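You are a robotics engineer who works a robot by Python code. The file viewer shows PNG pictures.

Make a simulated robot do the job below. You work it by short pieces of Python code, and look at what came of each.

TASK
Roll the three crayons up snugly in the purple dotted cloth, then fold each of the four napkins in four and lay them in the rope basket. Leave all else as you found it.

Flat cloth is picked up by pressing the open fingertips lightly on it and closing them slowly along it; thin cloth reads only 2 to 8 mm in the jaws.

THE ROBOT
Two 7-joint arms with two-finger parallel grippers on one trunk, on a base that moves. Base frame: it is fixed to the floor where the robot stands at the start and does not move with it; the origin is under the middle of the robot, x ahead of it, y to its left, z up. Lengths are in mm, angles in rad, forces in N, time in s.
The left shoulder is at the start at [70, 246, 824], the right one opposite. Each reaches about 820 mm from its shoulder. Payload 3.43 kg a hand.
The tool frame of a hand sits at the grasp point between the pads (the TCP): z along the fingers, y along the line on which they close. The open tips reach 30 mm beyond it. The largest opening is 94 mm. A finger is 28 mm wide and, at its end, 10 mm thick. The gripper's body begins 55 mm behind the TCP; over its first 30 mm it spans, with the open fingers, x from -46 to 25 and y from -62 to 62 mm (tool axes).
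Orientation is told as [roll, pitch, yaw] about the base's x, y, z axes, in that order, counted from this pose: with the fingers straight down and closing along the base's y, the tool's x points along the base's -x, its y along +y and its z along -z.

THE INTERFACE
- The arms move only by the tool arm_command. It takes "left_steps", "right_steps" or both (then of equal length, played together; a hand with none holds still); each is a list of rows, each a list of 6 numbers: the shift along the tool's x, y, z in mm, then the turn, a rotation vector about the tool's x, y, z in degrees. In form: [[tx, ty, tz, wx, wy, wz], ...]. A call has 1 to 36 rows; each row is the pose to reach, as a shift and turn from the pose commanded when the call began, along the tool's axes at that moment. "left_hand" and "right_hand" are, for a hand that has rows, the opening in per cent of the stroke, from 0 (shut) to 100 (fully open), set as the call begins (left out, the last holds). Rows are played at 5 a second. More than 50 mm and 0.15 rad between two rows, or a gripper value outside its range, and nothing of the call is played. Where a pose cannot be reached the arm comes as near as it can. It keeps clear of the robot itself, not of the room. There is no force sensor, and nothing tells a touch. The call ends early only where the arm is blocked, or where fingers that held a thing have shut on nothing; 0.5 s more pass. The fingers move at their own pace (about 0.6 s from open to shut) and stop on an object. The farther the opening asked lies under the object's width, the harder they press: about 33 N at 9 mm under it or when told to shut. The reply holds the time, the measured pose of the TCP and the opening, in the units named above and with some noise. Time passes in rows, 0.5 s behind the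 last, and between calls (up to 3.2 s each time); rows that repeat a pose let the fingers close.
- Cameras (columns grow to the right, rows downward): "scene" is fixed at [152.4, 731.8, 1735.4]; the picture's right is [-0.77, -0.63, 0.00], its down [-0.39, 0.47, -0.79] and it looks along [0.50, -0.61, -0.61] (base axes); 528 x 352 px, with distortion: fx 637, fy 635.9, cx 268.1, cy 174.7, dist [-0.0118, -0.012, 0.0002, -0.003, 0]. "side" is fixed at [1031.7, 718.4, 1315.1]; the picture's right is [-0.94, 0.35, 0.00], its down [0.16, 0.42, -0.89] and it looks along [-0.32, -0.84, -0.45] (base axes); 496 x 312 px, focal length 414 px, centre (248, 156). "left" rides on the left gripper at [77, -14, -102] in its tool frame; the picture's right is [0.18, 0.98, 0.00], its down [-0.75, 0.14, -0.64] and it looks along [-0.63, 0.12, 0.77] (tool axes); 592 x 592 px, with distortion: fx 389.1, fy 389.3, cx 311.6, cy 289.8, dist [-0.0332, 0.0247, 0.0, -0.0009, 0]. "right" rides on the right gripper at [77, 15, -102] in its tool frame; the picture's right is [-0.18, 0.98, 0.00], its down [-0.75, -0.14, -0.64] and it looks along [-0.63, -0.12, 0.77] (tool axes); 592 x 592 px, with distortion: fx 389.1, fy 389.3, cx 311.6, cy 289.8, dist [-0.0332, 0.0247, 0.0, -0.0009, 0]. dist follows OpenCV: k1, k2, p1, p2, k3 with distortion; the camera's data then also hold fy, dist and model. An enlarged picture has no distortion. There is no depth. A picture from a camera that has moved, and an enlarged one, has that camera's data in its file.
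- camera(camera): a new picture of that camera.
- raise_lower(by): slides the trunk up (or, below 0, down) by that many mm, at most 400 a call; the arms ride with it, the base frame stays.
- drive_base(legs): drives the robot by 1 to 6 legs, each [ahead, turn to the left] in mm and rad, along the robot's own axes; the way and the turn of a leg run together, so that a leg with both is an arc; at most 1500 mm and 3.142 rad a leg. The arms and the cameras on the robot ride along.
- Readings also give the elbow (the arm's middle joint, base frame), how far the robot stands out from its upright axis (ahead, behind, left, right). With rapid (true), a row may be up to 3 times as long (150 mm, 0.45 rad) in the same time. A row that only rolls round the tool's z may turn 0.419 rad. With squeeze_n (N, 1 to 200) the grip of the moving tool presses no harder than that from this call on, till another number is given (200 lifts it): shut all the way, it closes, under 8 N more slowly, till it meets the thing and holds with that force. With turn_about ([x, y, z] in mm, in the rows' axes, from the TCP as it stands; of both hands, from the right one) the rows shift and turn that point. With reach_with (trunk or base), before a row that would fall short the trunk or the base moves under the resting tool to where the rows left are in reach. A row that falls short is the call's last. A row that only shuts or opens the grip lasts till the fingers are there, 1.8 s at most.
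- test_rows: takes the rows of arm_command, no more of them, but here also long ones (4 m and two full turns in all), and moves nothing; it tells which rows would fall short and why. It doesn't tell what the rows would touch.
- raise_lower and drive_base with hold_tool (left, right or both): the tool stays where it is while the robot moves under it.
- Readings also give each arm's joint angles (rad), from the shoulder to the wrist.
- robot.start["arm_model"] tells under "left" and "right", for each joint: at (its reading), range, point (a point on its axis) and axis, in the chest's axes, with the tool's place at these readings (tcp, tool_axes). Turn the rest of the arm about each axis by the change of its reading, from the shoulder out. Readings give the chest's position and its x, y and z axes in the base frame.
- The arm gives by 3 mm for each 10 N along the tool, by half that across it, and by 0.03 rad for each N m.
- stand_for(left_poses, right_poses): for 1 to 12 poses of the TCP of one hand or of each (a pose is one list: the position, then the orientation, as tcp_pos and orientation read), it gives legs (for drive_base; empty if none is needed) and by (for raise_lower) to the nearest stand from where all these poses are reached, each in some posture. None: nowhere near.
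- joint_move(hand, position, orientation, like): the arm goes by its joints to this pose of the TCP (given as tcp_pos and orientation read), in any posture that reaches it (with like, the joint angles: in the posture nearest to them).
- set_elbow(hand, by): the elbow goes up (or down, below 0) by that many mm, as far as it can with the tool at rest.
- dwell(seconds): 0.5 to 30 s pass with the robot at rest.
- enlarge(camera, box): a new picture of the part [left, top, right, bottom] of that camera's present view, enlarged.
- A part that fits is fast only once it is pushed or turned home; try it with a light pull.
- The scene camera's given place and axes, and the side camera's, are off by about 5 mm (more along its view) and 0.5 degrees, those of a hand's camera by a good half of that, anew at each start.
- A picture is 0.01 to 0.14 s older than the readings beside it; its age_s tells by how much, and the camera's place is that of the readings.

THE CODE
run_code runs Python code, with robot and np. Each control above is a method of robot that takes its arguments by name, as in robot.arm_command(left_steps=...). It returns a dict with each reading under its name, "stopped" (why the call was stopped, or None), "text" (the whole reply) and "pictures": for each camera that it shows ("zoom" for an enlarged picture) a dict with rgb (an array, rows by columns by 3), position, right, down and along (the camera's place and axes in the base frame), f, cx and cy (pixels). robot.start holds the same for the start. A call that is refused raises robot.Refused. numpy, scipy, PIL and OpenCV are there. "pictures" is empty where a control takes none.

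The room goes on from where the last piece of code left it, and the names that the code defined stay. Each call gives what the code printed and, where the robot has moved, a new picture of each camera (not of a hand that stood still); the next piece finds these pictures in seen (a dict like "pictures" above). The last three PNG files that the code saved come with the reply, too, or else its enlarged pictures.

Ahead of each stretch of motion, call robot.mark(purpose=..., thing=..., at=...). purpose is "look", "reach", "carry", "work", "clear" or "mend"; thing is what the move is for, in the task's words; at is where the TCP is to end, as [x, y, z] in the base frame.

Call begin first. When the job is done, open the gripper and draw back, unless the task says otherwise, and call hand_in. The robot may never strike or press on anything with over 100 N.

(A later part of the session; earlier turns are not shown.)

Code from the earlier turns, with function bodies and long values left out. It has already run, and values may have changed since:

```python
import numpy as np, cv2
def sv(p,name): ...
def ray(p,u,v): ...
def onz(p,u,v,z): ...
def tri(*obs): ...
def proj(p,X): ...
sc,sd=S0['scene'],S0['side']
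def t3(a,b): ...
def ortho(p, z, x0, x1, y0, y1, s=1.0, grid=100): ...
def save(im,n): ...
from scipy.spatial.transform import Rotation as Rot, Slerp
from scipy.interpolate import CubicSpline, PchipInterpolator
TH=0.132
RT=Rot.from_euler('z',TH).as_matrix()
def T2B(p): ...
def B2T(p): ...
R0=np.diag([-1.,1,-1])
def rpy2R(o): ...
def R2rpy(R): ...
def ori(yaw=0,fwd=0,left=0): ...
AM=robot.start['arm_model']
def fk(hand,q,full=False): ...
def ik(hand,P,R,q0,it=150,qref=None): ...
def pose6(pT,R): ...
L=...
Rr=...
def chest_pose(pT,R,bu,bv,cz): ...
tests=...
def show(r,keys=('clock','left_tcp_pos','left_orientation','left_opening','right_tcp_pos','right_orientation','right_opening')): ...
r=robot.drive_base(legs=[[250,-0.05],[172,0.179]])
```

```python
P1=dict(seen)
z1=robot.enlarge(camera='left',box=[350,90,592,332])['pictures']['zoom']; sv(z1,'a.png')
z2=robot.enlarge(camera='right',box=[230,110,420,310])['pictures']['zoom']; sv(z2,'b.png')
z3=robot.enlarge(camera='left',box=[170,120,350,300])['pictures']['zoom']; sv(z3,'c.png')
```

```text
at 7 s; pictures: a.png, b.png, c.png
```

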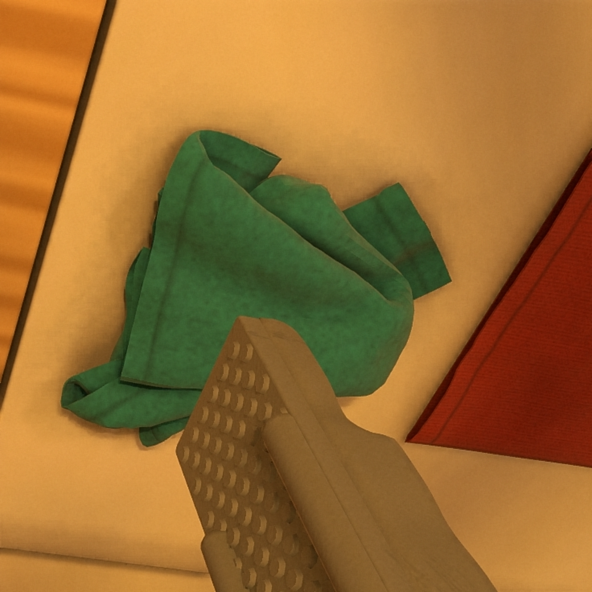

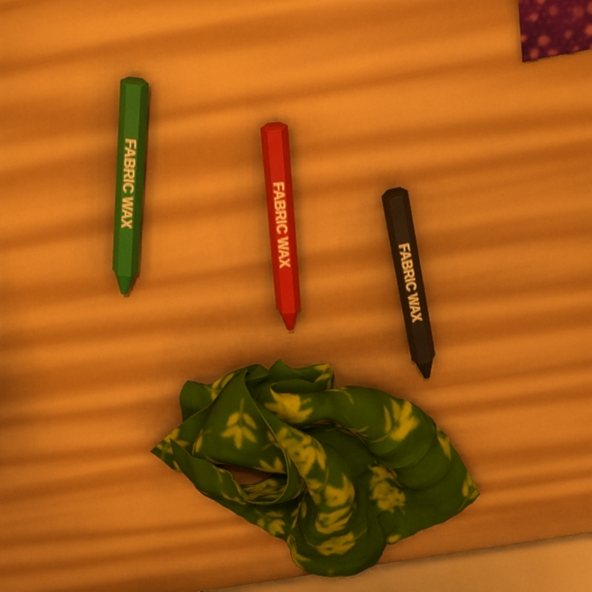

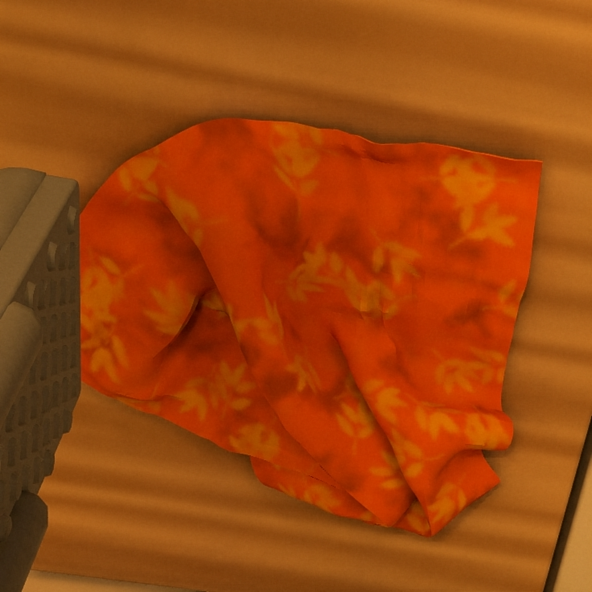

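```python
def orthoT(p,z,u0,u1,v0,v1,s=1.0,grid=100,lab=True):
    us=np.arange(u1,u0,-1/s); vs=np.arange(v1,v0,-1/s)
    X,Y=np.meshgrid(us,vs,indexing='ij')
    P=np.stack([X.ravel(),Y.ravel(),np.full(X.size,float(z))],-1)@RT.T
    uv=proj(p,P).astype(np.float32)
    D=(P-p['position']); dz=D@p['along']
    uv[(dz<=1)|(np.linalg.norm(D,axis=1)>dz*1.7)]=-100
    im=np.ascontiguousarray(cv2.remap(p['rgb'],uv[:,0].reshape(X.shape),uv[:,1].reshape(X.shape),cv2.INTER_CUBIC))
    if grid:
        ov=im.copy()
        for x in np.arange(np.ceil(u0/grid)*grid,u1,grid):
            r=int(round((u1-x)*s)); cv2.line(ov,(0,r),(im.shape[1],r),(255,255,255),1)
            for I in (im,ov): cv2.putText(I,str(int(x)),(2,r-2),0,0.4,(0,255,255),1)
        for y in np.arange(np.ceil(v0/grid)*grid,v1,grid):
            c=int(round((v1-y)*s)); cv2.line(ov,(c,0),(c,im.shape[0]),(255,255,255),1)
            for I in (im,ov): cv2.putText(I,str(int(y)),(c+2,12),0,0.4,(0,255,255),1)
        im=cv2.addWeighted(im,0.75,ov,0.25,0)
    return im
save(orthoT(P1['left'],770,650,1350,-450,850,1.0),'a.png'); save(orthoT(P1['right'],770,650,1350,-900,400,1.0),'b.png')
def onu(p,u,v,U):
    o,d=ray(p,u,v); o=B2T(o); d=B2T(d); return (o+d*(U-o[0])/d[0]).round()
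for nm,uv in dict(redRB=(297,238),redRT=(270,15),redLB=(0,418),redLT=(0,128),tealLB=(372,188),tealRB=(597,58),tealbackLB=(331,167),rail=(310,17)).items():
    print(nm,[onu(sc,uv[0]/3,uv[1]/3,U) for U in (1150,1170,1190)])
print('side red tip',[onu(sd,50/3,645/3,U) for U in (1130,1150,1170)])
z=robot.enlarge(camera='left',box=[490,140,592,300])['pictures']['zoom']; sv(z,'c.png')
```

```text
redRB [array([1150.,  -93., 1092.]), array([1170., -110., 1078.]), array([1190., -128., 1063.])]
redRT [array([1150., -104., 1248.]), array([1170., -122., 1237.]), array([1190., -140., 1226.])]
redLB [array([1150.,  159., 1089.]), array([1170.,  147., 1075.]), array([1190.,  134., 1061.])]
redLT [array([1150.,  106., 1256.]), array([1170.,   93., 1246.]), array([1190.,   79., 1235.])]
tealLB [array([1150., -169., 1096.]), array([1170., -188., 1082.]), array([1190., -208., 1068.])]
tealRB [array([1150., -434., 1094.]), array([1170., -460., 1080.]), array([1190., -485., 1066.])]
tealbackLB [array([1150., -134., 1128.]), array([1170., -152., 1114.]), array([1190., -171., 1101.])]
rail [array([1150., -137., 1235.]), array([1170., -156., 1224.]), array([1190., -175., 1213.])]
side red tip [array([1130.,  448., 1241.]), array([1150.,  245., 1124.]), array([1170.,   43., 1008.])]
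at 7 s; pictures: a.png, b.png, c.png
```

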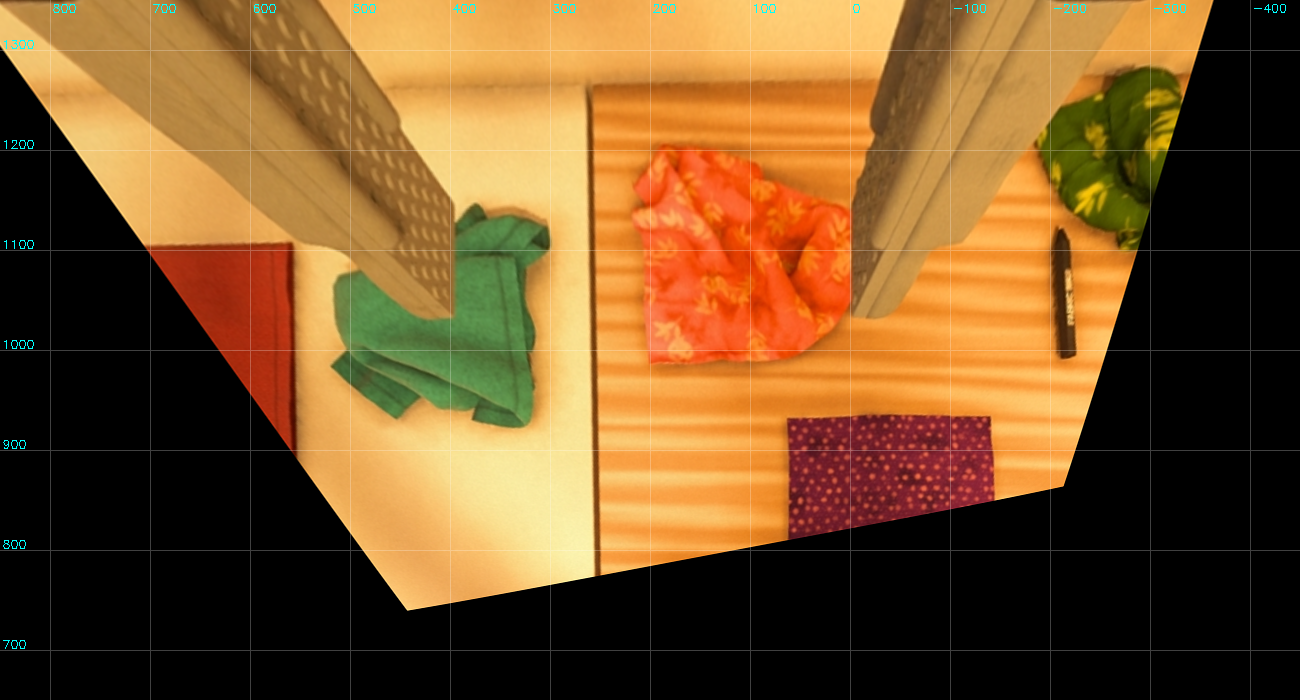

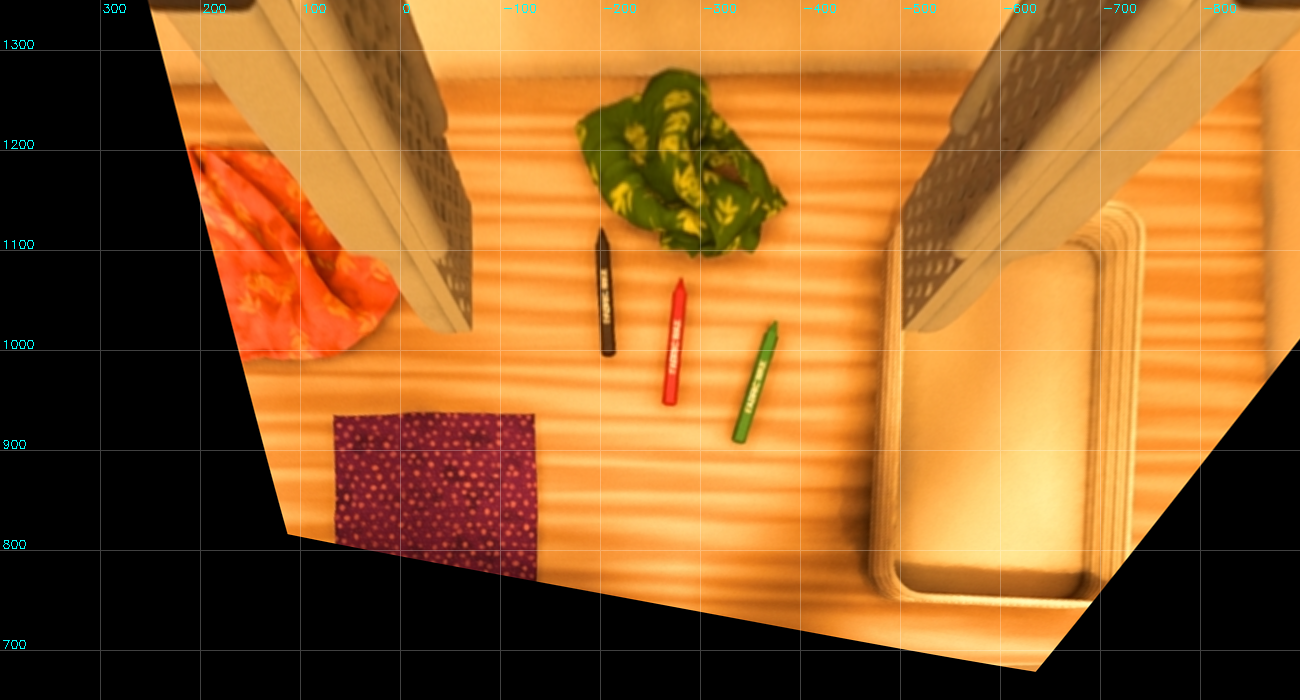

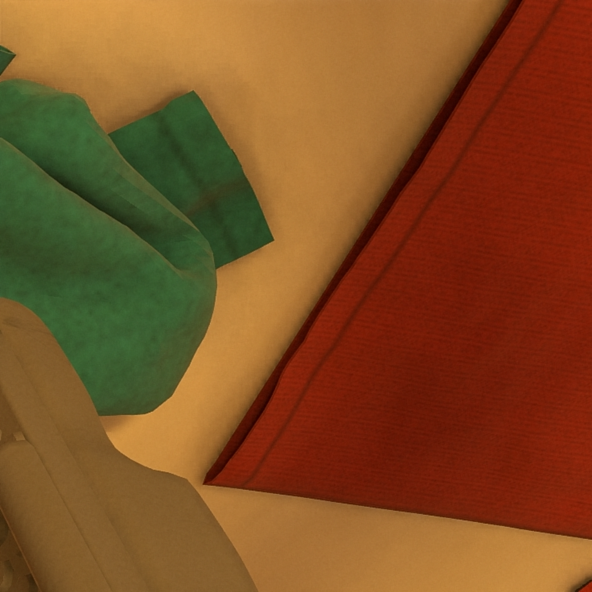

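```python
ZT=776.0
def onT(p,u,v,z): return B2T(onz(p,u,v,z)).round(1)
CR={}
for nm,(a,b) in dict(green=((135,80),(125,296)),red=((274,125),(291,331)),black=((395,190),(427,378))).items():
    A=onT(z2,*a,ZT+7); B=onT(z2,*b,ZT+7); d=B-A
    CR[nm]=((A+B)/2,np.degrees(np.arctan2(d[1],d[0]))); print(nm,A,B,np.linalg.norm(d).round(1),CR[nm])
print('width',np.linalg.norm(onT(z2,117,180,ZT+7)-onT(z2,145,180,ZT+7)))
LAST=r; LOG=[]
CMD={h:(np.array(r[h+'_tcp_pos']),rpy2R(r[h+'_orientation'])) for h in ('left','right')}
def sync(h,res=None):
    res=res or LAST; CMD[h]=(np.array(res[h+'_tcp_pos']),rpy2R(res[h+'_orientation']))
def W(p,yaw=0,fwd=0,left=0): return (T2B(p),ori(yaw,fwd,left))
def curve(start,wps):
    Ps=np.array([start[0]]+[w[0] for w in wps]); Rs=Rot.from_matrix(np.array([start[1]]+[w[1] for w in wps]))
    dl=np.linalg.norm(np.diff(Ps,axis=0),axis=1); da=(Rs[:-1].inv()*Rs[1:]).magnitude()
    s=np.r_[0,np.cumsum(np.maximum(np.maximum(dl,da*330),1e-3))]
    fp=PchipInterpolator(s,Ps@RT,axis=0); sl=Slerp(s,Rs)
    return s,(lambda t:(RT@fp(min(t,s[-1])),sl(min(max(t,0),s[-1])).as_matrix()))
def profile(n,ease=(0.25,0.3)):
    t=np.linspace(0,1,400); v=np.ones_like(t)
    if ease[0]>0: v=np.minimum(v,0.25+0.75*np.clip(t/ease[0],0,1))
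    if ease[1]>0: v=np.minimum(v,0.12+0.88*np.clip((1-t)/ease[1],0,1))
    c=np.r_[0,np.cumsum((v[1:]+v[:-1])/2)]; c/=c[-1]
    return np.interp(np.arange(1,n+1)/n,t,c)
def steps_ok(start,L,vmax):
    A=[start]+L
    for a,b in zip(A[:-1],A[1:]):
        if np.linalg.norm(a[0]-b[0])>vmax or Rot.from_matrix(a[1].T@b[1]).magnitude()>min(0.145,max(vmax/300,0.06)): return False
    return True
def plan(paths,vmax=46,ease=(0.25,0.3),nmin=1):
    cs={h:curve(CMD[h],w) for h,w in paths.items()}
    for n in range(nmin,200):
        pr=profile(n,ease); out={h:[f(x*s[-1]) for x in pr] for h,(s,f) in cs.items()}
        if all(steps_ok(CMD[h],out[h],vmax) for h in out): return out
def rows_of(h,L):
    P,R=CMD[h]; return [list(map(float,np.r_[R.T@(p-P),np.degrees(Rot.from_matrix(R.T@r).as_rotvec())])) for p,r in L]
def report(res,hs=('left','right')):
    if res['stopped']: print('STOPPED:',res['stopped'])
    for h in hs:
        p=np.array(res[h+'_tcp_pos']); R=rpy2R(res[h+'_orientation'])
        print(h,'T',B2T(p).round(1),'err',B2T(p-CMD[h][0]).round(1),'rot',np.degrees(B2T(Rot.from_matrix(R@CMD[h][1].T).as_rotvec())).round(1),'open',res[h+'_opening'],'q',np.round(res[h+'_joint angles'],2),'elb',B2T(res[h+'_elbow']).round())
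    print('t',res['clock'],'chest z',res['chest position'][2])
def pct(mm): return float(np.clip(mm/94*100,0,100))
def play(out,lh=None,rh=None,quiet=False,**kw):
    global LAST
    n=len(next(iter(out.values())))
    k=int(np.ceil(n/36)); m=int(np.ceil(n/k))
    for i in range(0,n,m):
        a=dict(kw)
        for h,L in out.items(): a[h+'_steps']=rows_of(h,L[i:i+m])
        if i==0:
            if lh is not None: a['left_hand']=pct(lh)
            if rh is not None: a['right_hand']=pct(rh)
        res=robot.arm_command(**a); LAST=res; LOG.append(res)
        for h,L in out.items(): CMD[h]=L[i:i+m][-1]
        if res['stopped']:
            print(res['text']); 
            for h in out: sync(h,res)
            raise RuntimeError('stopped: '+str(res['stopped']))
    if not quiet: report(res,list(out))
    return res
def go(left=None,right=None,lh=None,rh=None,vmax=46,ease=(0.25,0.3),nmin=1,quiet=False,**kw):
    paths={h:w for h,w in (('left',left),('right',right)) if w}
    return play(plan(paths,vmax,ease,nmin),lh,rh,quiet,**kw)
def test(left=None,right=None,vmax=46):
    paths={h:w for h,w in (('left',left),('right',right)) if w}
    out=plan(paths,vmax); n=len(next(iter(out.values()))); idx=np.unique(np.linspace(0,n-1,min(n,36)).round().astype(int))
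    res=robot.test_rows(**{h+'_steps':rows_of(h,[L[i] for i in idx]) for h,L in out.items()}); print(n,'rows:',res['text']); return res
def grip(lh=None,rh=None,n=1,**kw):
    out={h:[CMD[h]]*n for h,x in (('left',lh),('right',rh)) if x is not None}
    return play(out,lh,rh,**kw)
g=CR['green']
test(right=[W([g[0][0],g[0][1],900],g[1])],left=[W([790,130,950],-90)])
```

```text
green [ 905.  -334.5  783. ] [1025.5 -371.7  783. ] 126.1 (array([ 965.25, -353.1 ,  783.  ]), np.float64(-17.156173393137497))
red [ 941.5 -267.4  783. ] [1066.7 -279.   783. ] 125.7 (array([1004.1, -273.2,  783. ]), np.float64(-5.293442253030536))
black [ 989.5 -207.7  783. ] [1115.2 -201.   783. ] 125.9 (array([1052.35, -204.35,  783.  ]), np.float64(3.0510644284350863))
width 15.455743269089306
14 rows: every row is in reach
at 7 s; pictures: scene, side
```

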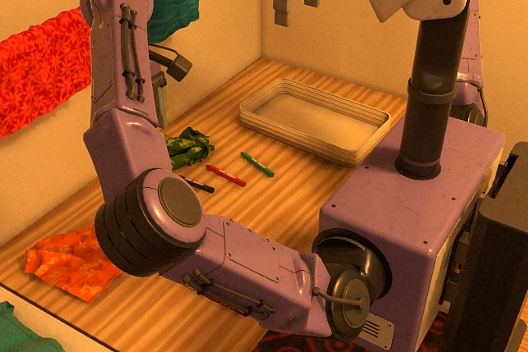

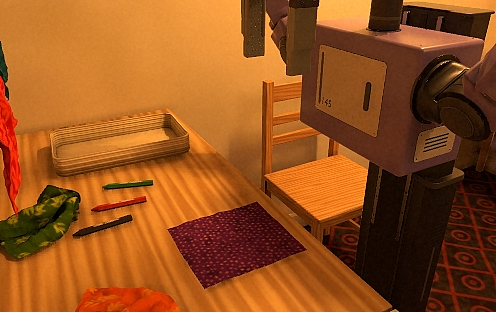

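```python
robot.mark(purpose='reach',thing='green crayon',at=T2B([g[0][0]-4,g[0][1]+1,806]).tolist())
r=go(right=[W([g[0][0]-4,g[0][1]+1,885],g[1])],left=[W([790,110,920],-90,0,15)],rh=45,lh=94)
```

```text
left T [790.  110.  919.1] err [ 0.  -0.  -0.9] rot [-0.2  0.  -0.2] open 93.9 q [ 1.78  1.2   1.4   2.33 -0.93 -1.54 -0.01] elb [ 621.  450. 1113.]
right T [ 961.2 -352.7  884.6] err [-0.  -0.6 -0.4] rot [-0.2 -0.2  0.2] open 44.5 q [ 1.8   0.96  1.23  1.61 -0.93 -1.7   1.44] elb [ 675. -522. 1123.]
t 10.9 chest z 1089.3
at 11 s; pictures: scene, right, left, side
```

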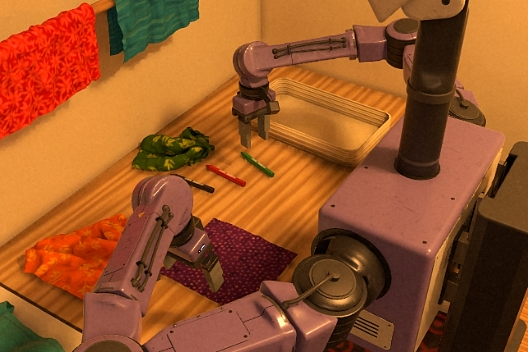

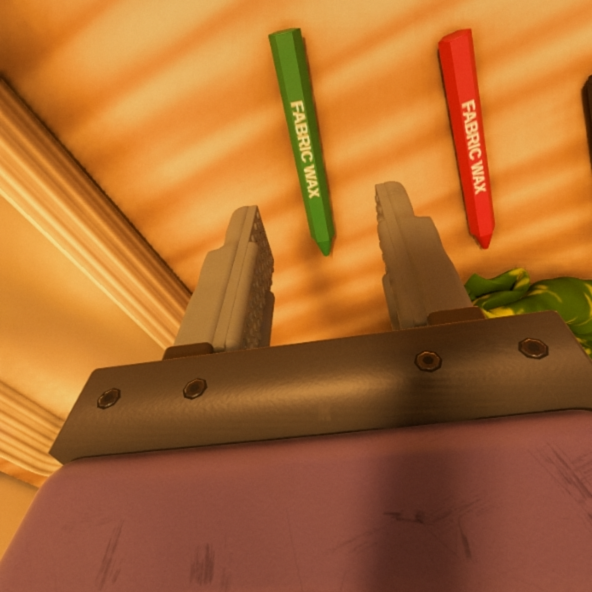

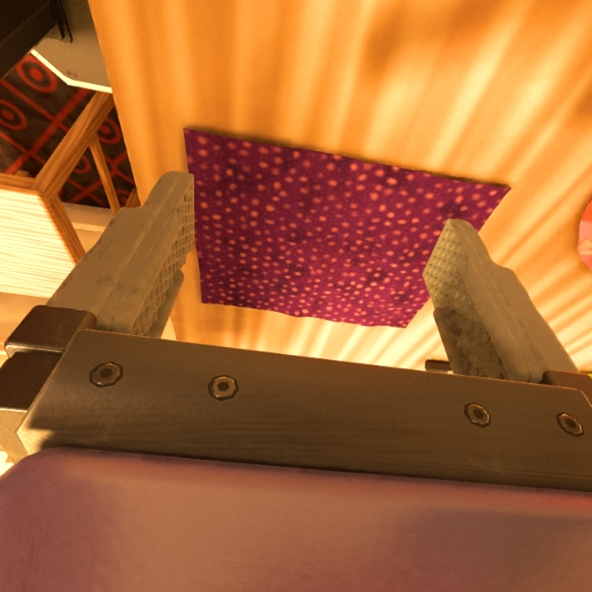

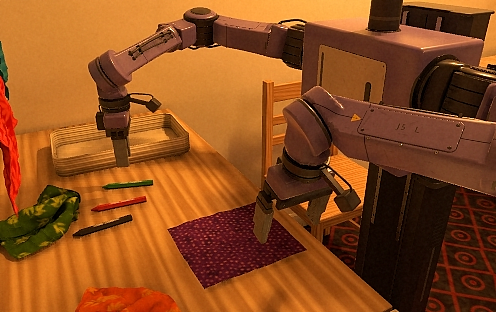

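```python
P2=dict(seen)
z4=robot.enlarge(camera='right',box=[240,10,520,290])['pictures']['zoom']; sv(z4,'a.png')
z5=robot.enlarge(camera='left',box=[170,60,530,420])['pictures']['zoom']; sv(z5,'b.png')
def triT(*o):
    X,e=tri(*o); return B2T(X).round(1),e
print('green tip',triT((z2,125,296),(P2['right'],327.5,255)))
print('red tip',triT((z2,291,331),(P2['right'],485.5,248.5)))
print('purple far-left',triT((P1['left'],243,111),(P2['left'],511,187)),triT((P1['right'],537,105),(P2['left'],511,187)))
print('purple far-right',triT((P1['left'],81,83),(P2['left'],406,327)),triT((P1['right'],402,130),(P2['left'],406,327)))
for z in (772,776,780): print(z,[onT(P2['left'],*uv,z) for uv in [(183,127),(511,187),(406,327),(201,302)]])
# fingertips as predicted
def toolpt(res,h,x): return np.array(res[h+'_tcp_pos'])+rpy2R(res[h+'_orientation'])@np.array(x,float)
for h in ('left','right'):
    o=r[h+'_opening']/2
    print(h,proj(P2[h],[toolpt(r,h,[x,s*o,30]) for s in (-1,1) for x in (14,-14)]).round(1).tolist())
```

```text
green tip (array([1034.8, -377.7,  763.5]), [1.7, 1.7])
red tip (array([1075.7, -280.2,  767.7]), [0.2, 0.2])
purple far-left (array([925.9,  66.5, 788.7]), [0.1, 0.1]) (array([930.8,  62.1, 782.6]), [0.4, 0.4])
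purple far-right (array([ 931.5, -134.8,  782.6]), [0.2, 0.2]) (array([ 931.9, -135.1,  782.4]), [0.1, 0.1])
772 [array([708.6,  54.1, 772. ]), array([937.9,  54.8, 772. ]), array([ 939.3, -151.9,  772. ]), array([ 708.9, -157. ,  772. ])]
776 [array([709.8,  56.9, 776. ]), array([935. ,  57.6, 776. ]), array([ 936.4, -145.4,  776. ]), array([ 710.1, -150.5,  776. ])]
780 [array([711. ,  59.7, 780. ]), array([932.1,  60.4, 780. ]), array([ 933.5, -139. ,  780. ]), array([ 711.3, -143.9,  780. ])]
left [[188.8, 173.9], [189.6, 239.6], [438.1, 217.1], [412.9, 273.9]]
right [[248.7, 205.8], [267.6, 264.9], [367.0, 185.5], [373.5, 248.8]]
at 11 s; pictures: a.png, b.png
```

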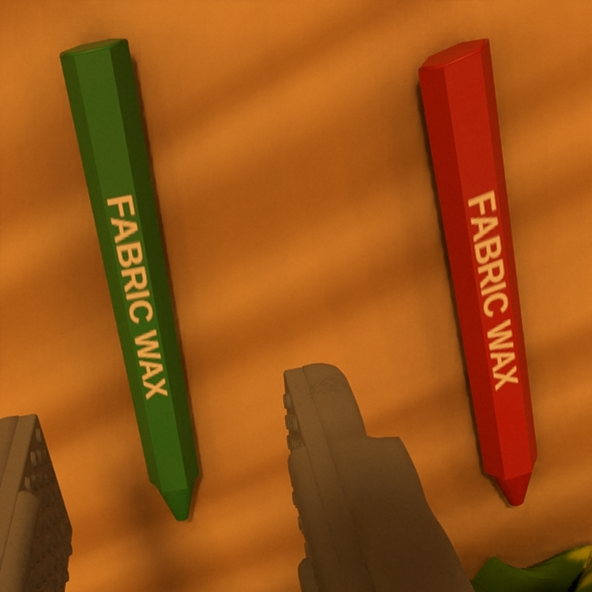

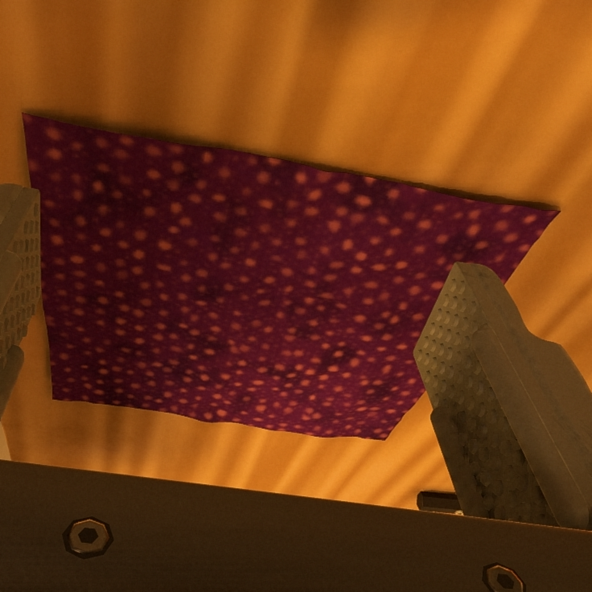

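```python
def zoom(c,box): return robot.enlarge(camera=c,box=[float(x) for x in box])['pictures']['zoom']
def zoomat(c,XT,half):
    p=robot.camera(camera=c)['pictures'][c]; u,v=proj(p,T2B(XT))[0]; H,Wd=p['rgb'].shape[:2]; hx=half*Wd/H
    u=np.clip(u,hx,Wd-hx); v=np.clip(v,half,H-half)
    return zoom(c,[u-hx,v-half,u+hx,v+half])
def tile(ims,cols=2,s=1):
    ims=[cv2.resize(i,None,fx=s,fy=s,interpolation=cv2.INTER_CUBIC) if s!=1 else i for i in ims]
    H=max(i.shape[0] for i in ims); Wd=max(i.shape[1] for i in ims); rows=-(-len(ims)//cols)
    o=np.zeros((H*rows,Wd*cols,3),np.uint8)
    for k,i in enumerate(ims): o[(k//cols)*H:(k//cols)*H+i.shape[0],(k%cols)*Wd:(k%cols)*Wd+i.shape[1]]=i
    return o
R2=r
za=zoomat('scene',[961,-352,860],30); zb=zoomat('side',[961,-352,860],26); zc=zoomat('scene',[790,100,895],30); zd=zoomat('side',[790,100,895],40)
def draw(p,X,col=(0,255,255),s=1):
    im=np.ascontiguousarray(cv2.resize(p['rgb'],None,fx=s,fy=s,interpolation=cv2.INTER_CUBIC))
    for u,v in proj(p,X): cv2.drawMarker(im,(int(round((u+.5)*s-.5)),int(round((v+.5)*s-.5))),col,cv2.MARKER_CROSS,7,1)
    return im
def tips(res,h):
    o=res[h+'_opening']/2; return [toolpt(res,h,[x,s*(o+t),30]) for s in (-1,1) for x in (14,-14) for t in (0,10)]
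save(tile([draw(za,tips(r,'right'),s=1.5),draw(zb,tips(r,'right'),s=1.5),draw(zc,tips(r,'left'),s=1.5),draw(zd,tips(r,'left'),s=1.5)]),'a.png')
ze=zoom('right',[200,170,300,270]); zf=zoom('right',[350,160,450,260]); zg=zoom('left',[130,160,230,260]); zh=zoom('left',[400,200,500,300])
save(tile([draw(ze,tips(r,'right')),draw(zf,tips(r,'right')),draw(zg,tips(r,'left')),draw(zh,tips(r,'left'))]),'b.png')
```

```text
at 11 s; pictures: a.png, b.png
```

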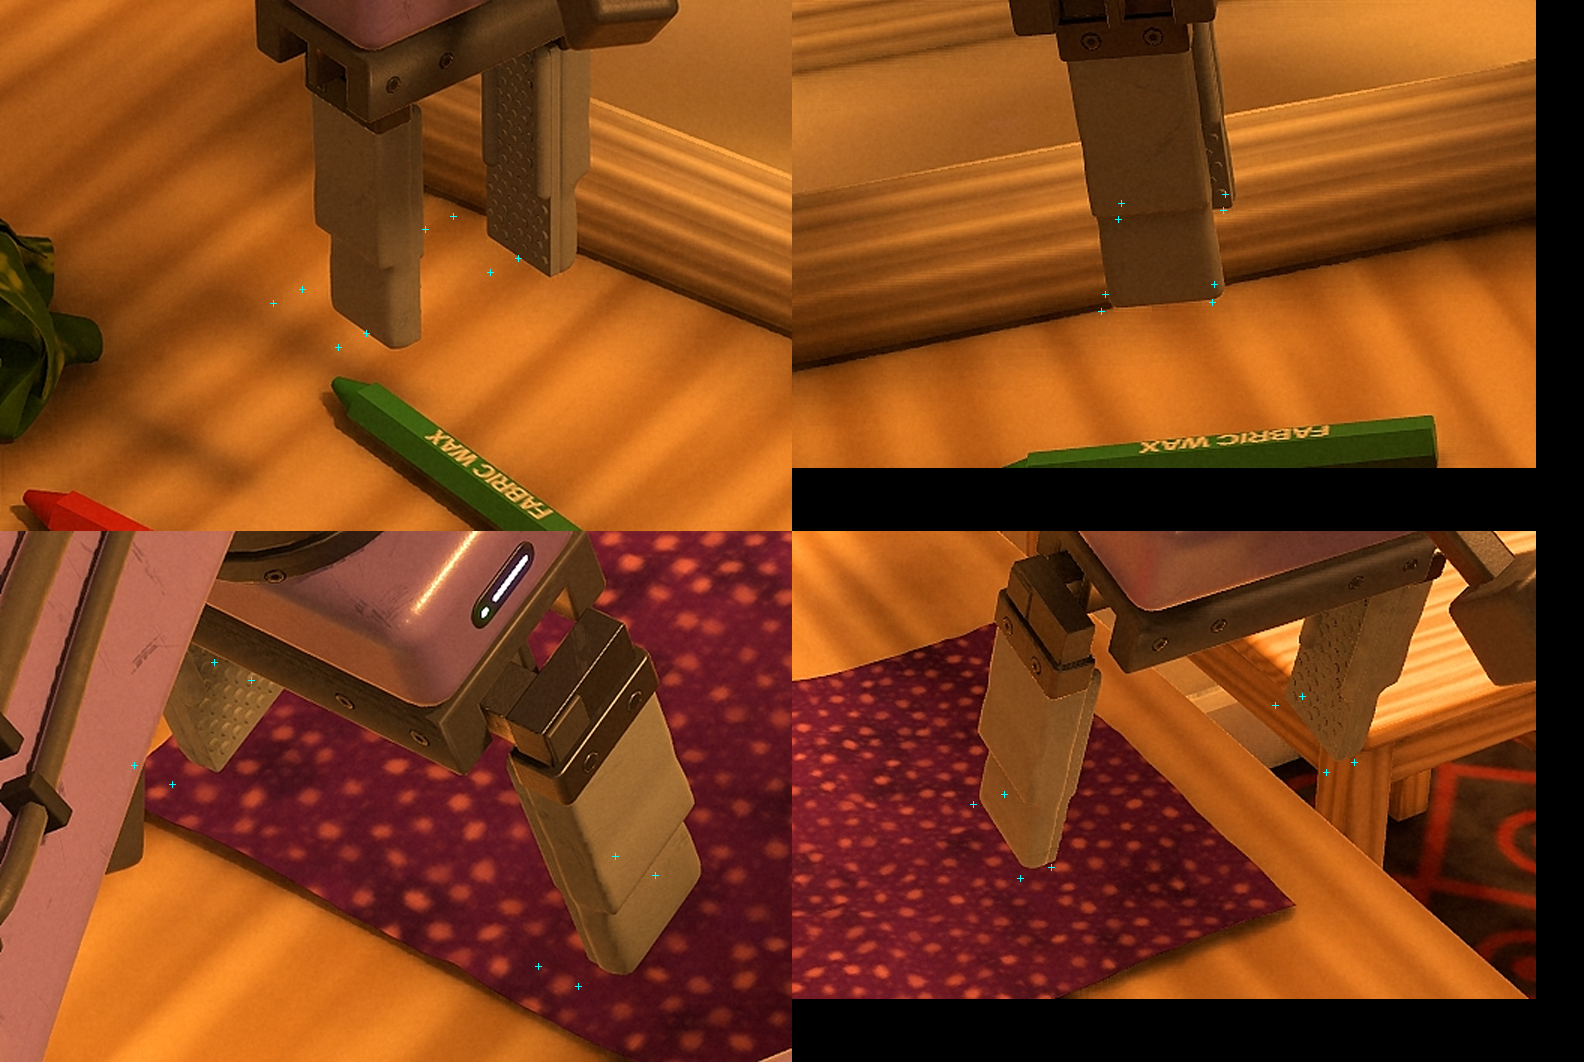

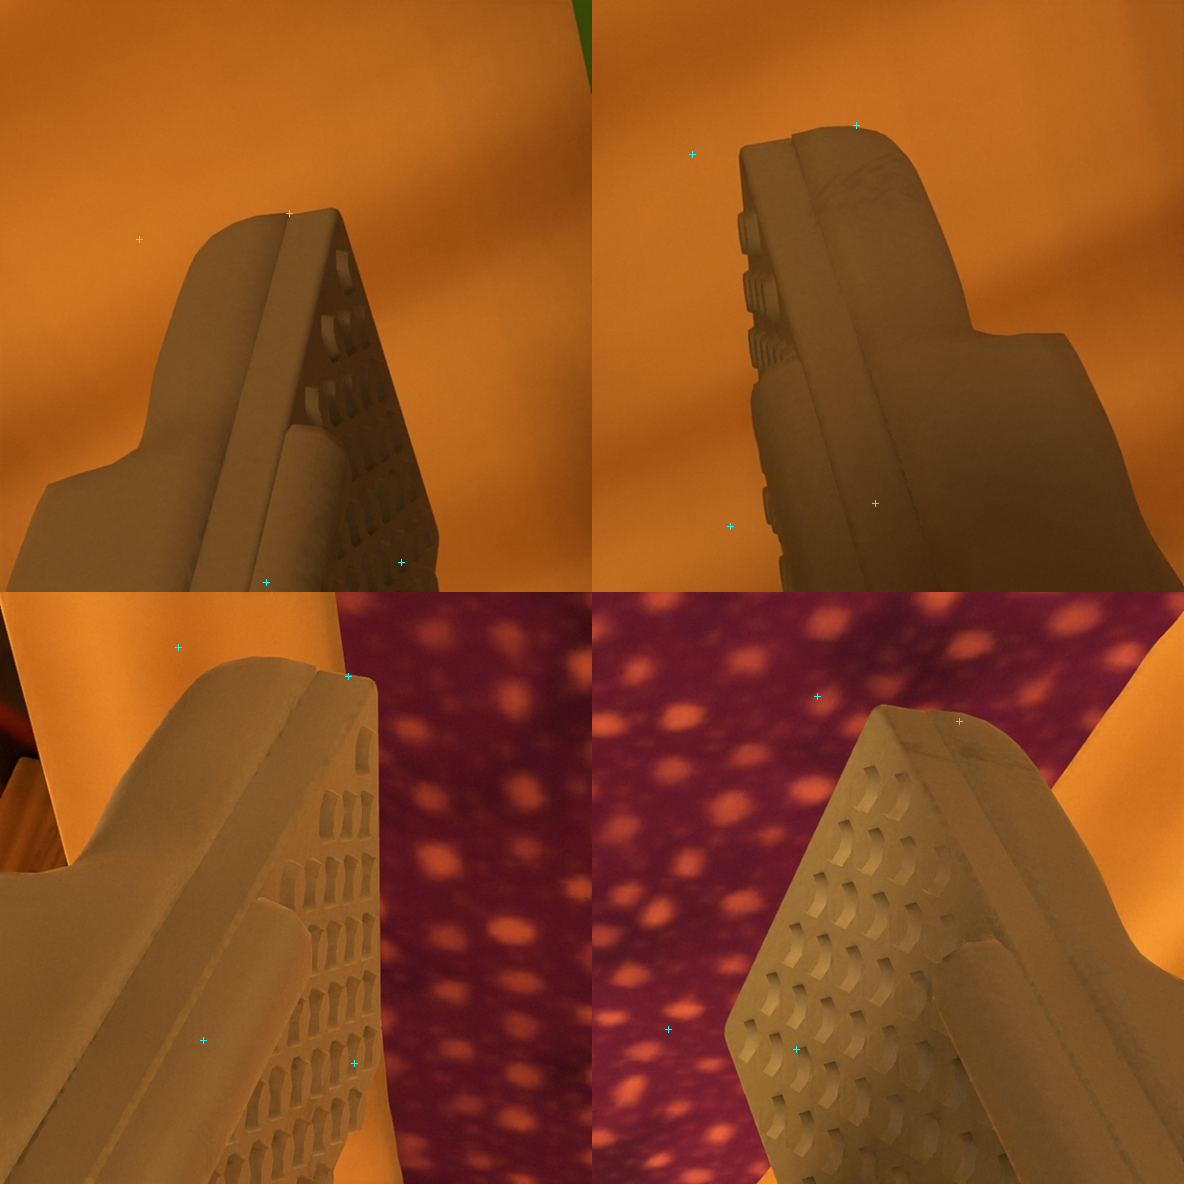

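```python
from scipy.optimize import least_squares
zs1=zoomat('scene',[1000,-290,780],40); zs2=zoomat('side',[1000,-290,780],36); zs3=zoomat('side',[850,-30,780],45); zs4=zoomat('scene',[820,-70,780],40)
views=[('left',P1['left']),('right',P1['right']),('right',z2),('left',P2['left']),('left',z5),('right',z4),('scene',sc),('scene',zs1),('scene',zs4),('side',sd),('side',zs2),('side',zs3)]
def patch(p,c,z,half,s):
    im=orthoT(p,z,c[0]-half,c[0]+half,c[1]-half,c[1]+half,s,grid=0).astype(np.float32)
    gch=im[...,0]*.5+im[...,1]*.5
    return cv2.GaussianBlur(gch,(0,0),0.8*s)-cv2.GaussianBlur(gch,(0,0),5*s), (im.sum(2)>0).all()
def match(pa,pb,c,z,half=18,sr=24,s=3):
    A,ok=patch(pa,c,z,half,s); B,ok2=patch(pb,c,z,half+sr,s)
    if not ok: return None
    m=cv2.matchTemplate(B,A,cv2.TM_CCOEFF_NORMED); _,mx,_,(j,i)=cv2.minMaxLoc(m)
    if not(0<i<m.shape[0]-1 and 0<j<m.shape[1]-1): return None
    di=(m[i-1,j]-m[i+1,j])/(2*(m[i-1,j]-2*m[i,j]+m[i+1,j])); dj=(m[i,j-1]-m[i,j+1])/(2*(m[i,j-1]-2*m[i,j]+m[i,j+1]))
    return np.array([c[0]+sr-(i+di)/s,c[1]+sr-(j+dj)/s,z]),mx
OBS=[]; PTS=[]; KIND=[]
def addpt(ref,c,z,kind,cands,thr=0.6,half=18):
    L=[(ref[0],ref[1],proj(ref[1],T2B([c[0],c[1],z]))[0])]
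    for nm,p in cands:
        if p is ref[1]: continue
        m=match(ref[1],p,c,z,half)
        if m and m[1]>thr: L.append((nm,p,proj(p,T2B(m[0]))[0]))
    print(kind,c,[l[0][:2] for l in L])
    if len(L)>1:
        PTS.append(T2B([c[0],c[1],z])); KIND.append(kind)
        for nm,p,uv in L: OBS.append((nm,p,uv,len(PTS)-1))
for cu in (740,790,840,900):
    for cv in (-105,-40,30): addpt(('left',z5),(cu,cv),779,'cloth',[views[i] for i in (0,1,6,8,11)],0.55)
for nm in CR:
    c,a=CR[nm]
    for t in (-18,12): addpt(('right',z2),(round(c[0]+t*np.cos(np.radians(a))),round(c[1]+t*np.sin(np.radians(a)))),789,'top',[views[i] for i in (0,5,7,10)],0.6,half=16)
```

```text
cloth (740, -105) ['le', 'ri', 'sc', 'sc']
cloth (740, -40) ['le', 'ri', 'sc']
cloth (740, 30) ['le', 'sc', 'sc', 'si']
cloth (790, -105) ['le', 'ri', 'sc', 'sc', 'si']
cloth (790, -40) ['le', 'le', 'ri', 'sc', 'sc', 'si']
cloth (790, 30) ['le', 'le', 'sc', 'si']
cloth (840, -105) ['le', 'ri', 'sc', 'sc', 'si']
cloth (840, -40) ['le', 'le', 'ri', 'sc', 'si']
cloth (840, 30) ['le', 'le', 'ri', 'sc', 'sc', 'si']
cloth (900, -105) ['le', 'le', 'ri', 'sc', 'sc', 'si']
cloth (900, -40) ['le', 'le', 'ri', 'sc', 'si']
cloth (900, 30) ['le', 'le', 'ri', 'sc', 'sc', 'si']
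top (948, -348) ['ri', 'ri', 'sc', 'si']
top (977, -357) ['ri', 'ri', 'si']
top (986, -272) ['ri', 'le', 'ri', 'sc', 'si']
top (1016, -274) ['ri', 'le', 'ri', 'si']
top (1034, -205) ['ri', 'le', 'si']
top (1064, -204) ['ri']
at 11 s; pictures: 036_zoom.png, 038_zoom.png, 040_zoom.png
```

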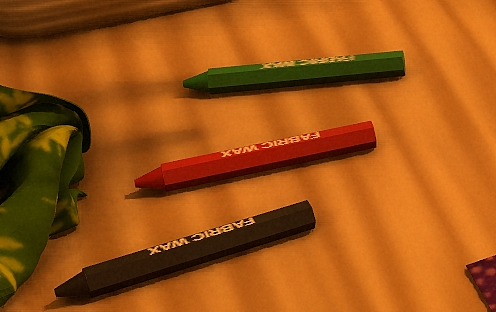

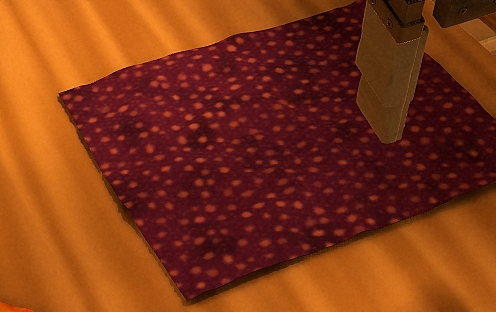

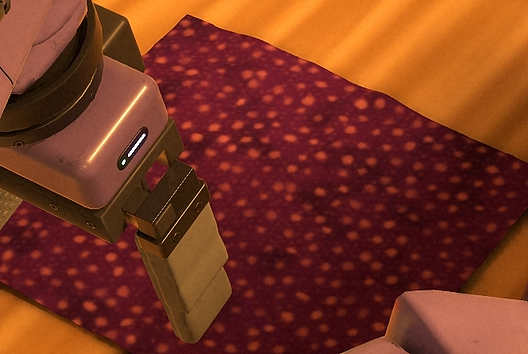

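```python
CAMS=['left','right','scene','side']
def corr(p,c6):
    A=np.array([p['right'],p['down'],p['along']],float).T
    U,_,Vt=np.linalg.svd(A); A=U@Vt
    q=dict(p); q['position']=np.array(p['position'],float)+A@c6[:3]; A2=A@Rot.from_rotvec(c6[3:]).as_matrix()
    q['right'],q['down'],q['along']=A2.T; return q
oL=R2['left_opening']/2; oR=R2['right_opening']/2
def s15(u,v): return ((u+.5)/1.5-.5,(v+.5)/1.5-.5)
KN=[('right',ze,(337,207),'right',[14,-oR,30],.3),('right',ze,(440,541),'right',[-14,-oR,30],.4),('right',zf,(147,147),'right',[14,oR,30],.3),
('left',zg,(376,89),'left',[14,-oL,30],.3),('left',zh,(287,111),'left',[14,oL,30],.3),('left',zh,(132,441),'left',[-14,oL,30],.3),
('scene',za,s15(552,276),'right',[14,-oR,30],.8),('scene',za,s15(487,233),'right',[-14,-oR,30],.8),
('side',zb,s15(1112-792,309),'right',[-14,oR+10,30],1),('side',zb,s15(1223-792,300),'right',[14,oR+10,30],1),
('scene',zc,s15(222,773-531),'left',[14,oL,30],1),('scene',zc,s15(630,977-531),'left',[14,-oL-10,30],1.3),
('side',zd,s15(1287-792,697-531),'left',[-14,-oL,30],1),('side',zd,s15(1338-792,762-531),'left',[14,-oL,30],1),('side',zd,s15(1032-792,870-531),'left',[14,oL+10,30],1.3)]
KN=[(c,p,np.array(uv,float),toolpt(R2,h,x),sg) for c,p,uv,h,x,sg in KN]
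def resid(x):
    C={c:x[6*i:6*i+6]*[1,1,1,.01,.01,.01] for i,c in enumerate(CAMS)}; X=x[26:].reshape(-1,3); out=[]
    cache={}
    def cp(c,p):
        if id(p) not in cache: cache[id(p)]=corr(p,C[c])
        return cache[id(p)]
    for c,p,uv,k in OBS:
        q=cp(c,p); d=(X[k]-q['position'])@q['along']; out+=list((proj(q,X[k])[0]-uv)*d/q['f']/(0.4+d/1200))
    for c,p,uv,Xk,sg in KN:
        q=cp(c,p); d=(Xk-q['position'])@q['along']; out+=list((proj(q,Xk)[0]-uv)*d/q['f']/sg)
    for i,c in enumerate(CAMS):
        k=0.55 if i<2 else 1
        out+=list(x[6*i:6*i+3]/(k*np.array([5,5,8]))); out+=list(x[6*i+3:6*i+6]/(k*0.87))
    for k,kd in enumerate(KIND): out.append((X[k,2]-(x[24] if kd=='cloth' else x[25]))/(1.0 if kd=='cloth' else 0.2))
    return np.array(out)
x0=np.r_[np.zeros(24),779,789,np.ravel(PTS)]
sol=least_squares(resid,x0,loss='soft_l1',f_scale=1.0); x=sol.x
CAL={c:x[6*i:6*i+6]*[1,1,1,.01,.01,.01] for i,c in enumerate(CAMS)}
for c in CAMS: print(c,CAL[c][:3].round(1),np.degrees(CAL[c][3:]).round(2))
cov=np.linalg.inv(sol.jac.T@sol.jac)
print('cloth z',x[24],'crayon top',x[25],np.sqrt(np.diag(cov))[24:26]); rr=resid(x); print(np.sqrt((rr**2).mean()),np.sort(np.abs(rr))[-10:].round(1))
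print((x[26:].reshape(-1,3)@RT).round(1))
```

```text
left [-3.  -0.1  2.7] [ 0.28  0.05 -0.  ]
right [-1.8  2.6 -6.2] [ 0.25 -0.17 -0.06]
scene [-1.7  0.9 -4.4] [ 0.07 -0.5  -0.9 ]
side [-1.3  5.6 -1. ] [ 0.25 -0.04  0.04]
cloth z 781.3368808029475 crayon top 791.641433780503 [0.92793872 0.94278808]
3.534939943117921 [ 5.3  8.6 13.9 14.9 15.3 16.4 16.8 17.5 19.1 26.8]
[[ 737.   -98.9  781.7]
 [ 739.8  -29.3  786.6]
 [ 738.2   32.6  781.4]
 [ 787.6 -101.1  780.7]
 [ 787.   -36.4  781. ]
 [ 786.4   31.   780.5]
 [ 836.6 -100.   781.1]
 [ 836.9  -36.7  780.6]
 [ 836.1   32.8  781.5]
 [ 895.5  -98.4  781.4]
 [ 895.   -34.5  781.9]
 [ 894.6   33.4  781.8]
 [ 943.8 -351.9  791.6]
 [ 972.8 -360.9  791.6]
 [ 982.  -276.2  791.7]
 [1012.1 -278.5  791.7]
 [1030.  -207.   791.6]]
at 11 s; pictures: none, as the robot has not moved
```

```python
for it in range(2):
    rr=resid(x); e=np.linalg.norm(rr[:2*len(OBS)].reshape(-1,2),axis=1)
    print([(OBS[i][0],OBS[i][3],round(e[i],1)) for i in np.where(e>2.5)[0]])
    OBS=[o for o,ei in zip(OBS,e) if ei<=2.5]
    sol=least_squares(resid,x,loss='soft_l1'); x=sol.x
CAL={c:x[6*i:6*i+6]*[1,1,1,.01,.01,.01] for i,c in enumerate(CAMS)}
for c in CAMS: print(c,CAL[c][:3].round(1),np.degrees(CAL[c][3:]).round(2))
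rr=resid(x); print('cloth z',x[24],'crayon top',x[25],np.sqrt((rr**2).mean()), rr[2*len(OBS):2*len(OBS)+2*len(KN)].round(1))
def C(c,p): return corr(p,CAL[c])
ZT=778.0
q4=C('right',z4); q2=C('right',z2)
print('green top-face end',onT(q4,97,49,791.6),'tip',onT(q4,182,518,785), 'width',np.linalg.norm(onT(q4,97,270,785)-onT(q4,156,258,785)))
for nm,(a,b) in dict(green=((135,80),(125,296)),red=((274,125),(291,331)),black=((395,190),(427,378))).items():
    A=onT(q2,*a,ZT+7); B=onT(q2,*b,ZT+7); d=B-A
    CR[nm]=(A,B); print(nm,A,B,np.linalg.norm(d).round(1),np.degrees(np.arctan2(d[1],d[0])))
print('tips',triT((q2,125,296),(q4,182,518)),triT((q2,291,331),(q4,515,503)))
q5=C('left',z5); print([onT(q5,*uv,781.3) for uv in [(22,112),(561,211),(388,440),(52,399)]])
save(tile([orthoT(q4,785,880,1100,-400,-240,4,grid=20),orthoT(q5,781.3,690,950,-160,90,3.3,grid=50)]),'a.png')
```

```text
[('right', 0, np.float64(16.4)), ('right', 1, np.float64(15.0)), ('scene', 1, np.float64(3.6)), ('scene', 2, np.float64(17.6)), ('left', 4, np.float64(22.7)), ('left', 5, np.float64(26.9)), ('left', 14, np.float64(16.4)), ('left', 15, np.float64(19.4))]
[]
left [-2.3  0.3  1.7] [ 0.31 -0.03 -0.18]
right [-1.8  2.4 -5.2] [ 0.25 -0.24 -0.06]
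scene [-2.1 -0.1 -4.7] [ 0.04 -0.48 -0.98]
side [-2.6  4.2 -0.6] [0.14 0.   0.01]
cloth z 780.3803742178873 crayon top 790.1682010995655 0.6613346370110376 [ 0.5 -0.5  0.5  0.6 -4.4  0.5  1.2 -1.3 -3.6 -0.3 -4.2  1.3 -0.6 -0.
 -0.3 -0.4 -0.  -1.2 -0.2 -1.3 -0.5 -1.  -1.5 -0.1 -1.2 -0.2 -1.   0.4
 -0.7 -0.3]
green top-face end [ 901.8 -338.2  791.6] tip [1019.4 -376.4  785. ] width 14.999999999999991
green [ 900.7 -338.7  785. ] [1021.5 -376.1  785. ] 126.5 -17.20266336686356
red [ 937.4 -271.3  785. ] [1062.8 -283.1  785. ] 126.0 -5.375639797096696
black [ 985.5 -211.4  785. ] [1111.2 -205.   785. ] 125.9 2.9146906793334275
tips (array([1027.7, -379.6,  772.2]), [0.6, 0.6]) (array([1066.1, -283.4,  779. ]), [0.2, 0.2])
[array([709.1,  60.3, 781.3]), array([928.2,  61.3, 781.3]), array([ 929.9, -134.2,  781.3]), array([ 709.7, -140.6,  781.3])]
at 11 s; pictures: a.png
```

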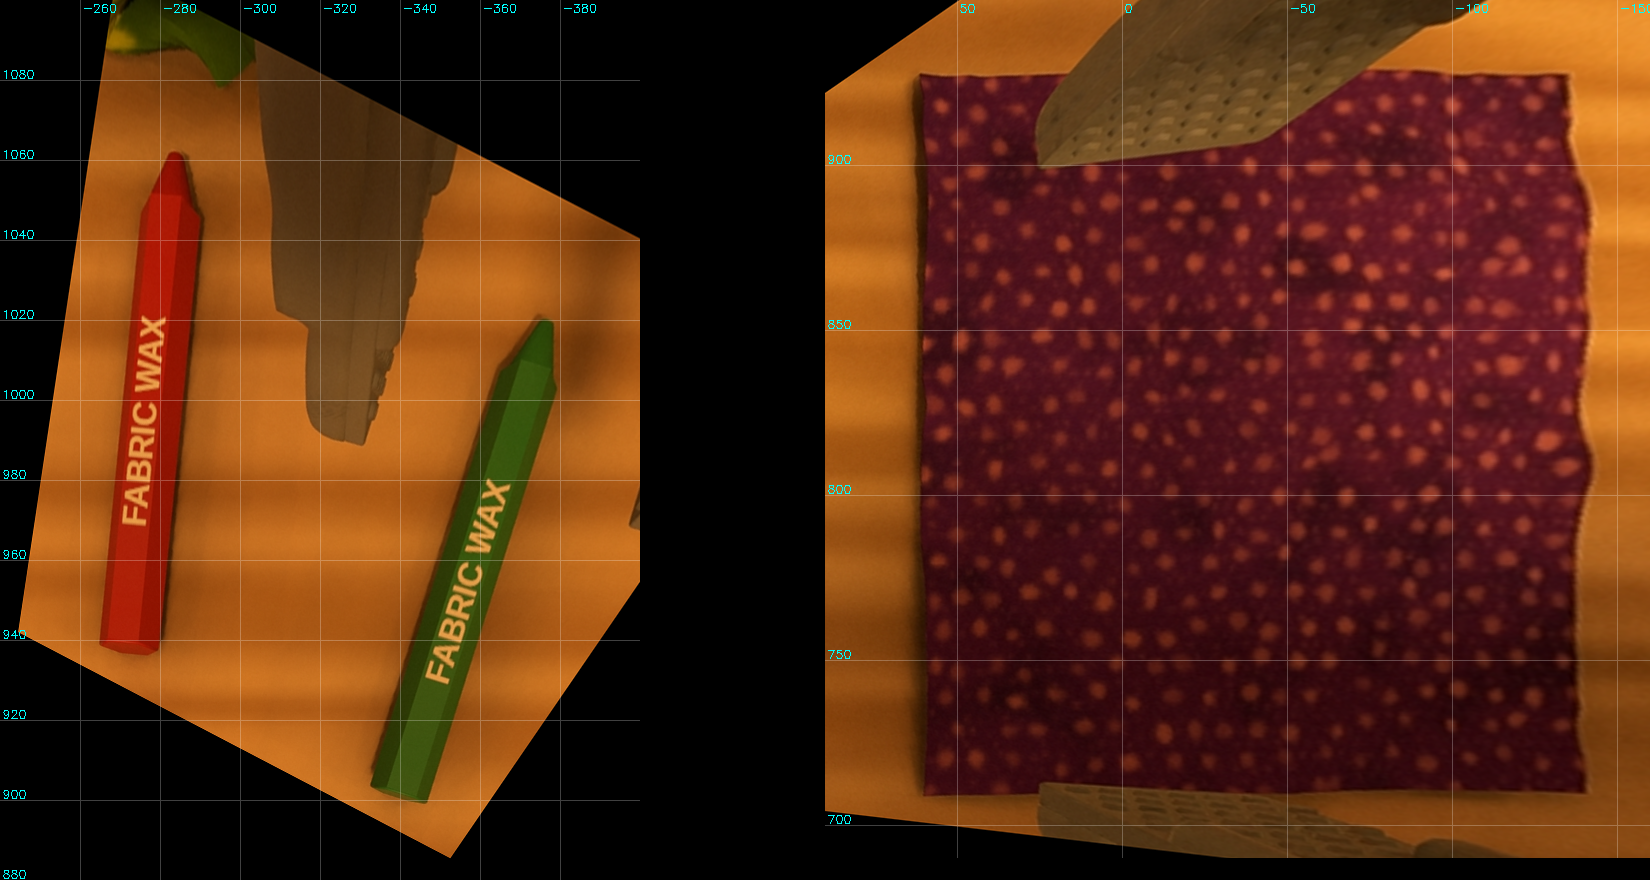

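```python
KN0=list(KN)
raw=[('right',[14,-oR-.7,30]),('right',[-14,-oR-.7,30]),('right',[14,oR+.7,30]),('left',[14,-oL-.7,30]),('left',[14,oL+.7,30]),('left',[-14,oL+.7,30])]
for i,(h,xx) in enumerate(raw): KN[i]=KN[i][:3]+(toolpt(R2,h,xx),KN[i][4])
sol=least_squares(resid,x,loss='soft_l1'); x=sol.x
CAL={c:x[6*i:6*i+6]*[1,1,1,.01,.01,.01] for i,c in enumerate(CAMS)}
for c in CAMS: print(c,CAL[c][:3].round(1),np.degrees(CAL[c][3:]).round(2))
rr=resid(x); print('cloth z',x[24],'crayon top',x[25],np.sqrt((rr**2).mean()))
zt=x[25]-13.2; q4=C('right',z4)
A=onT(q4,97,49,zt+13.2); B=onT(q4,182,518,zt+6.6); print(A,B)
d=(B-A)[:2]; d/=np.linalg.norm(d); ang=np.degrees(np.arctan2(d[1],d[0])); cg=A[:2]+d*60; print(cg,ang)
r=go(right=[W([cg[0],cg[1],zt-1.2+30],ang)],vmax=22,ease=(0.2,0.6))
```

```text
left [-2.7  0.4  0.9] [ 0.28  0.01 -0.14]
right [-2.3  2.6 -6.2] [ 0.25 -0.23 -0.01]
scene [-2.2 -0.2 -4.6] [ 0.04 -0.47 -0.97]
side [-2.7  4.7 -1. ] [ 0.19  0.01 -0.01]
cloth z 780.7494409165798 crayon top 790.34356788482 0.4628410804208906
[ 901.4 -338.6  790.3] [1020.1 -377.2  783.7]
[ 958.45886399 -357.1549465 ] -18.01398411363872
right T [ 958.3 -357.1  809.7] err [-0.1  0.   3.8] rot [-0.1 -0.1 -0.1] open 44.5 q [ 1.65  0.94  1.21  1.58 -1.08 -1.52  1.38] elb [ 681. -519. 1095.]
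t 12.4 chest z 1089.8
at 12 s; pictures: scene, right, side
```

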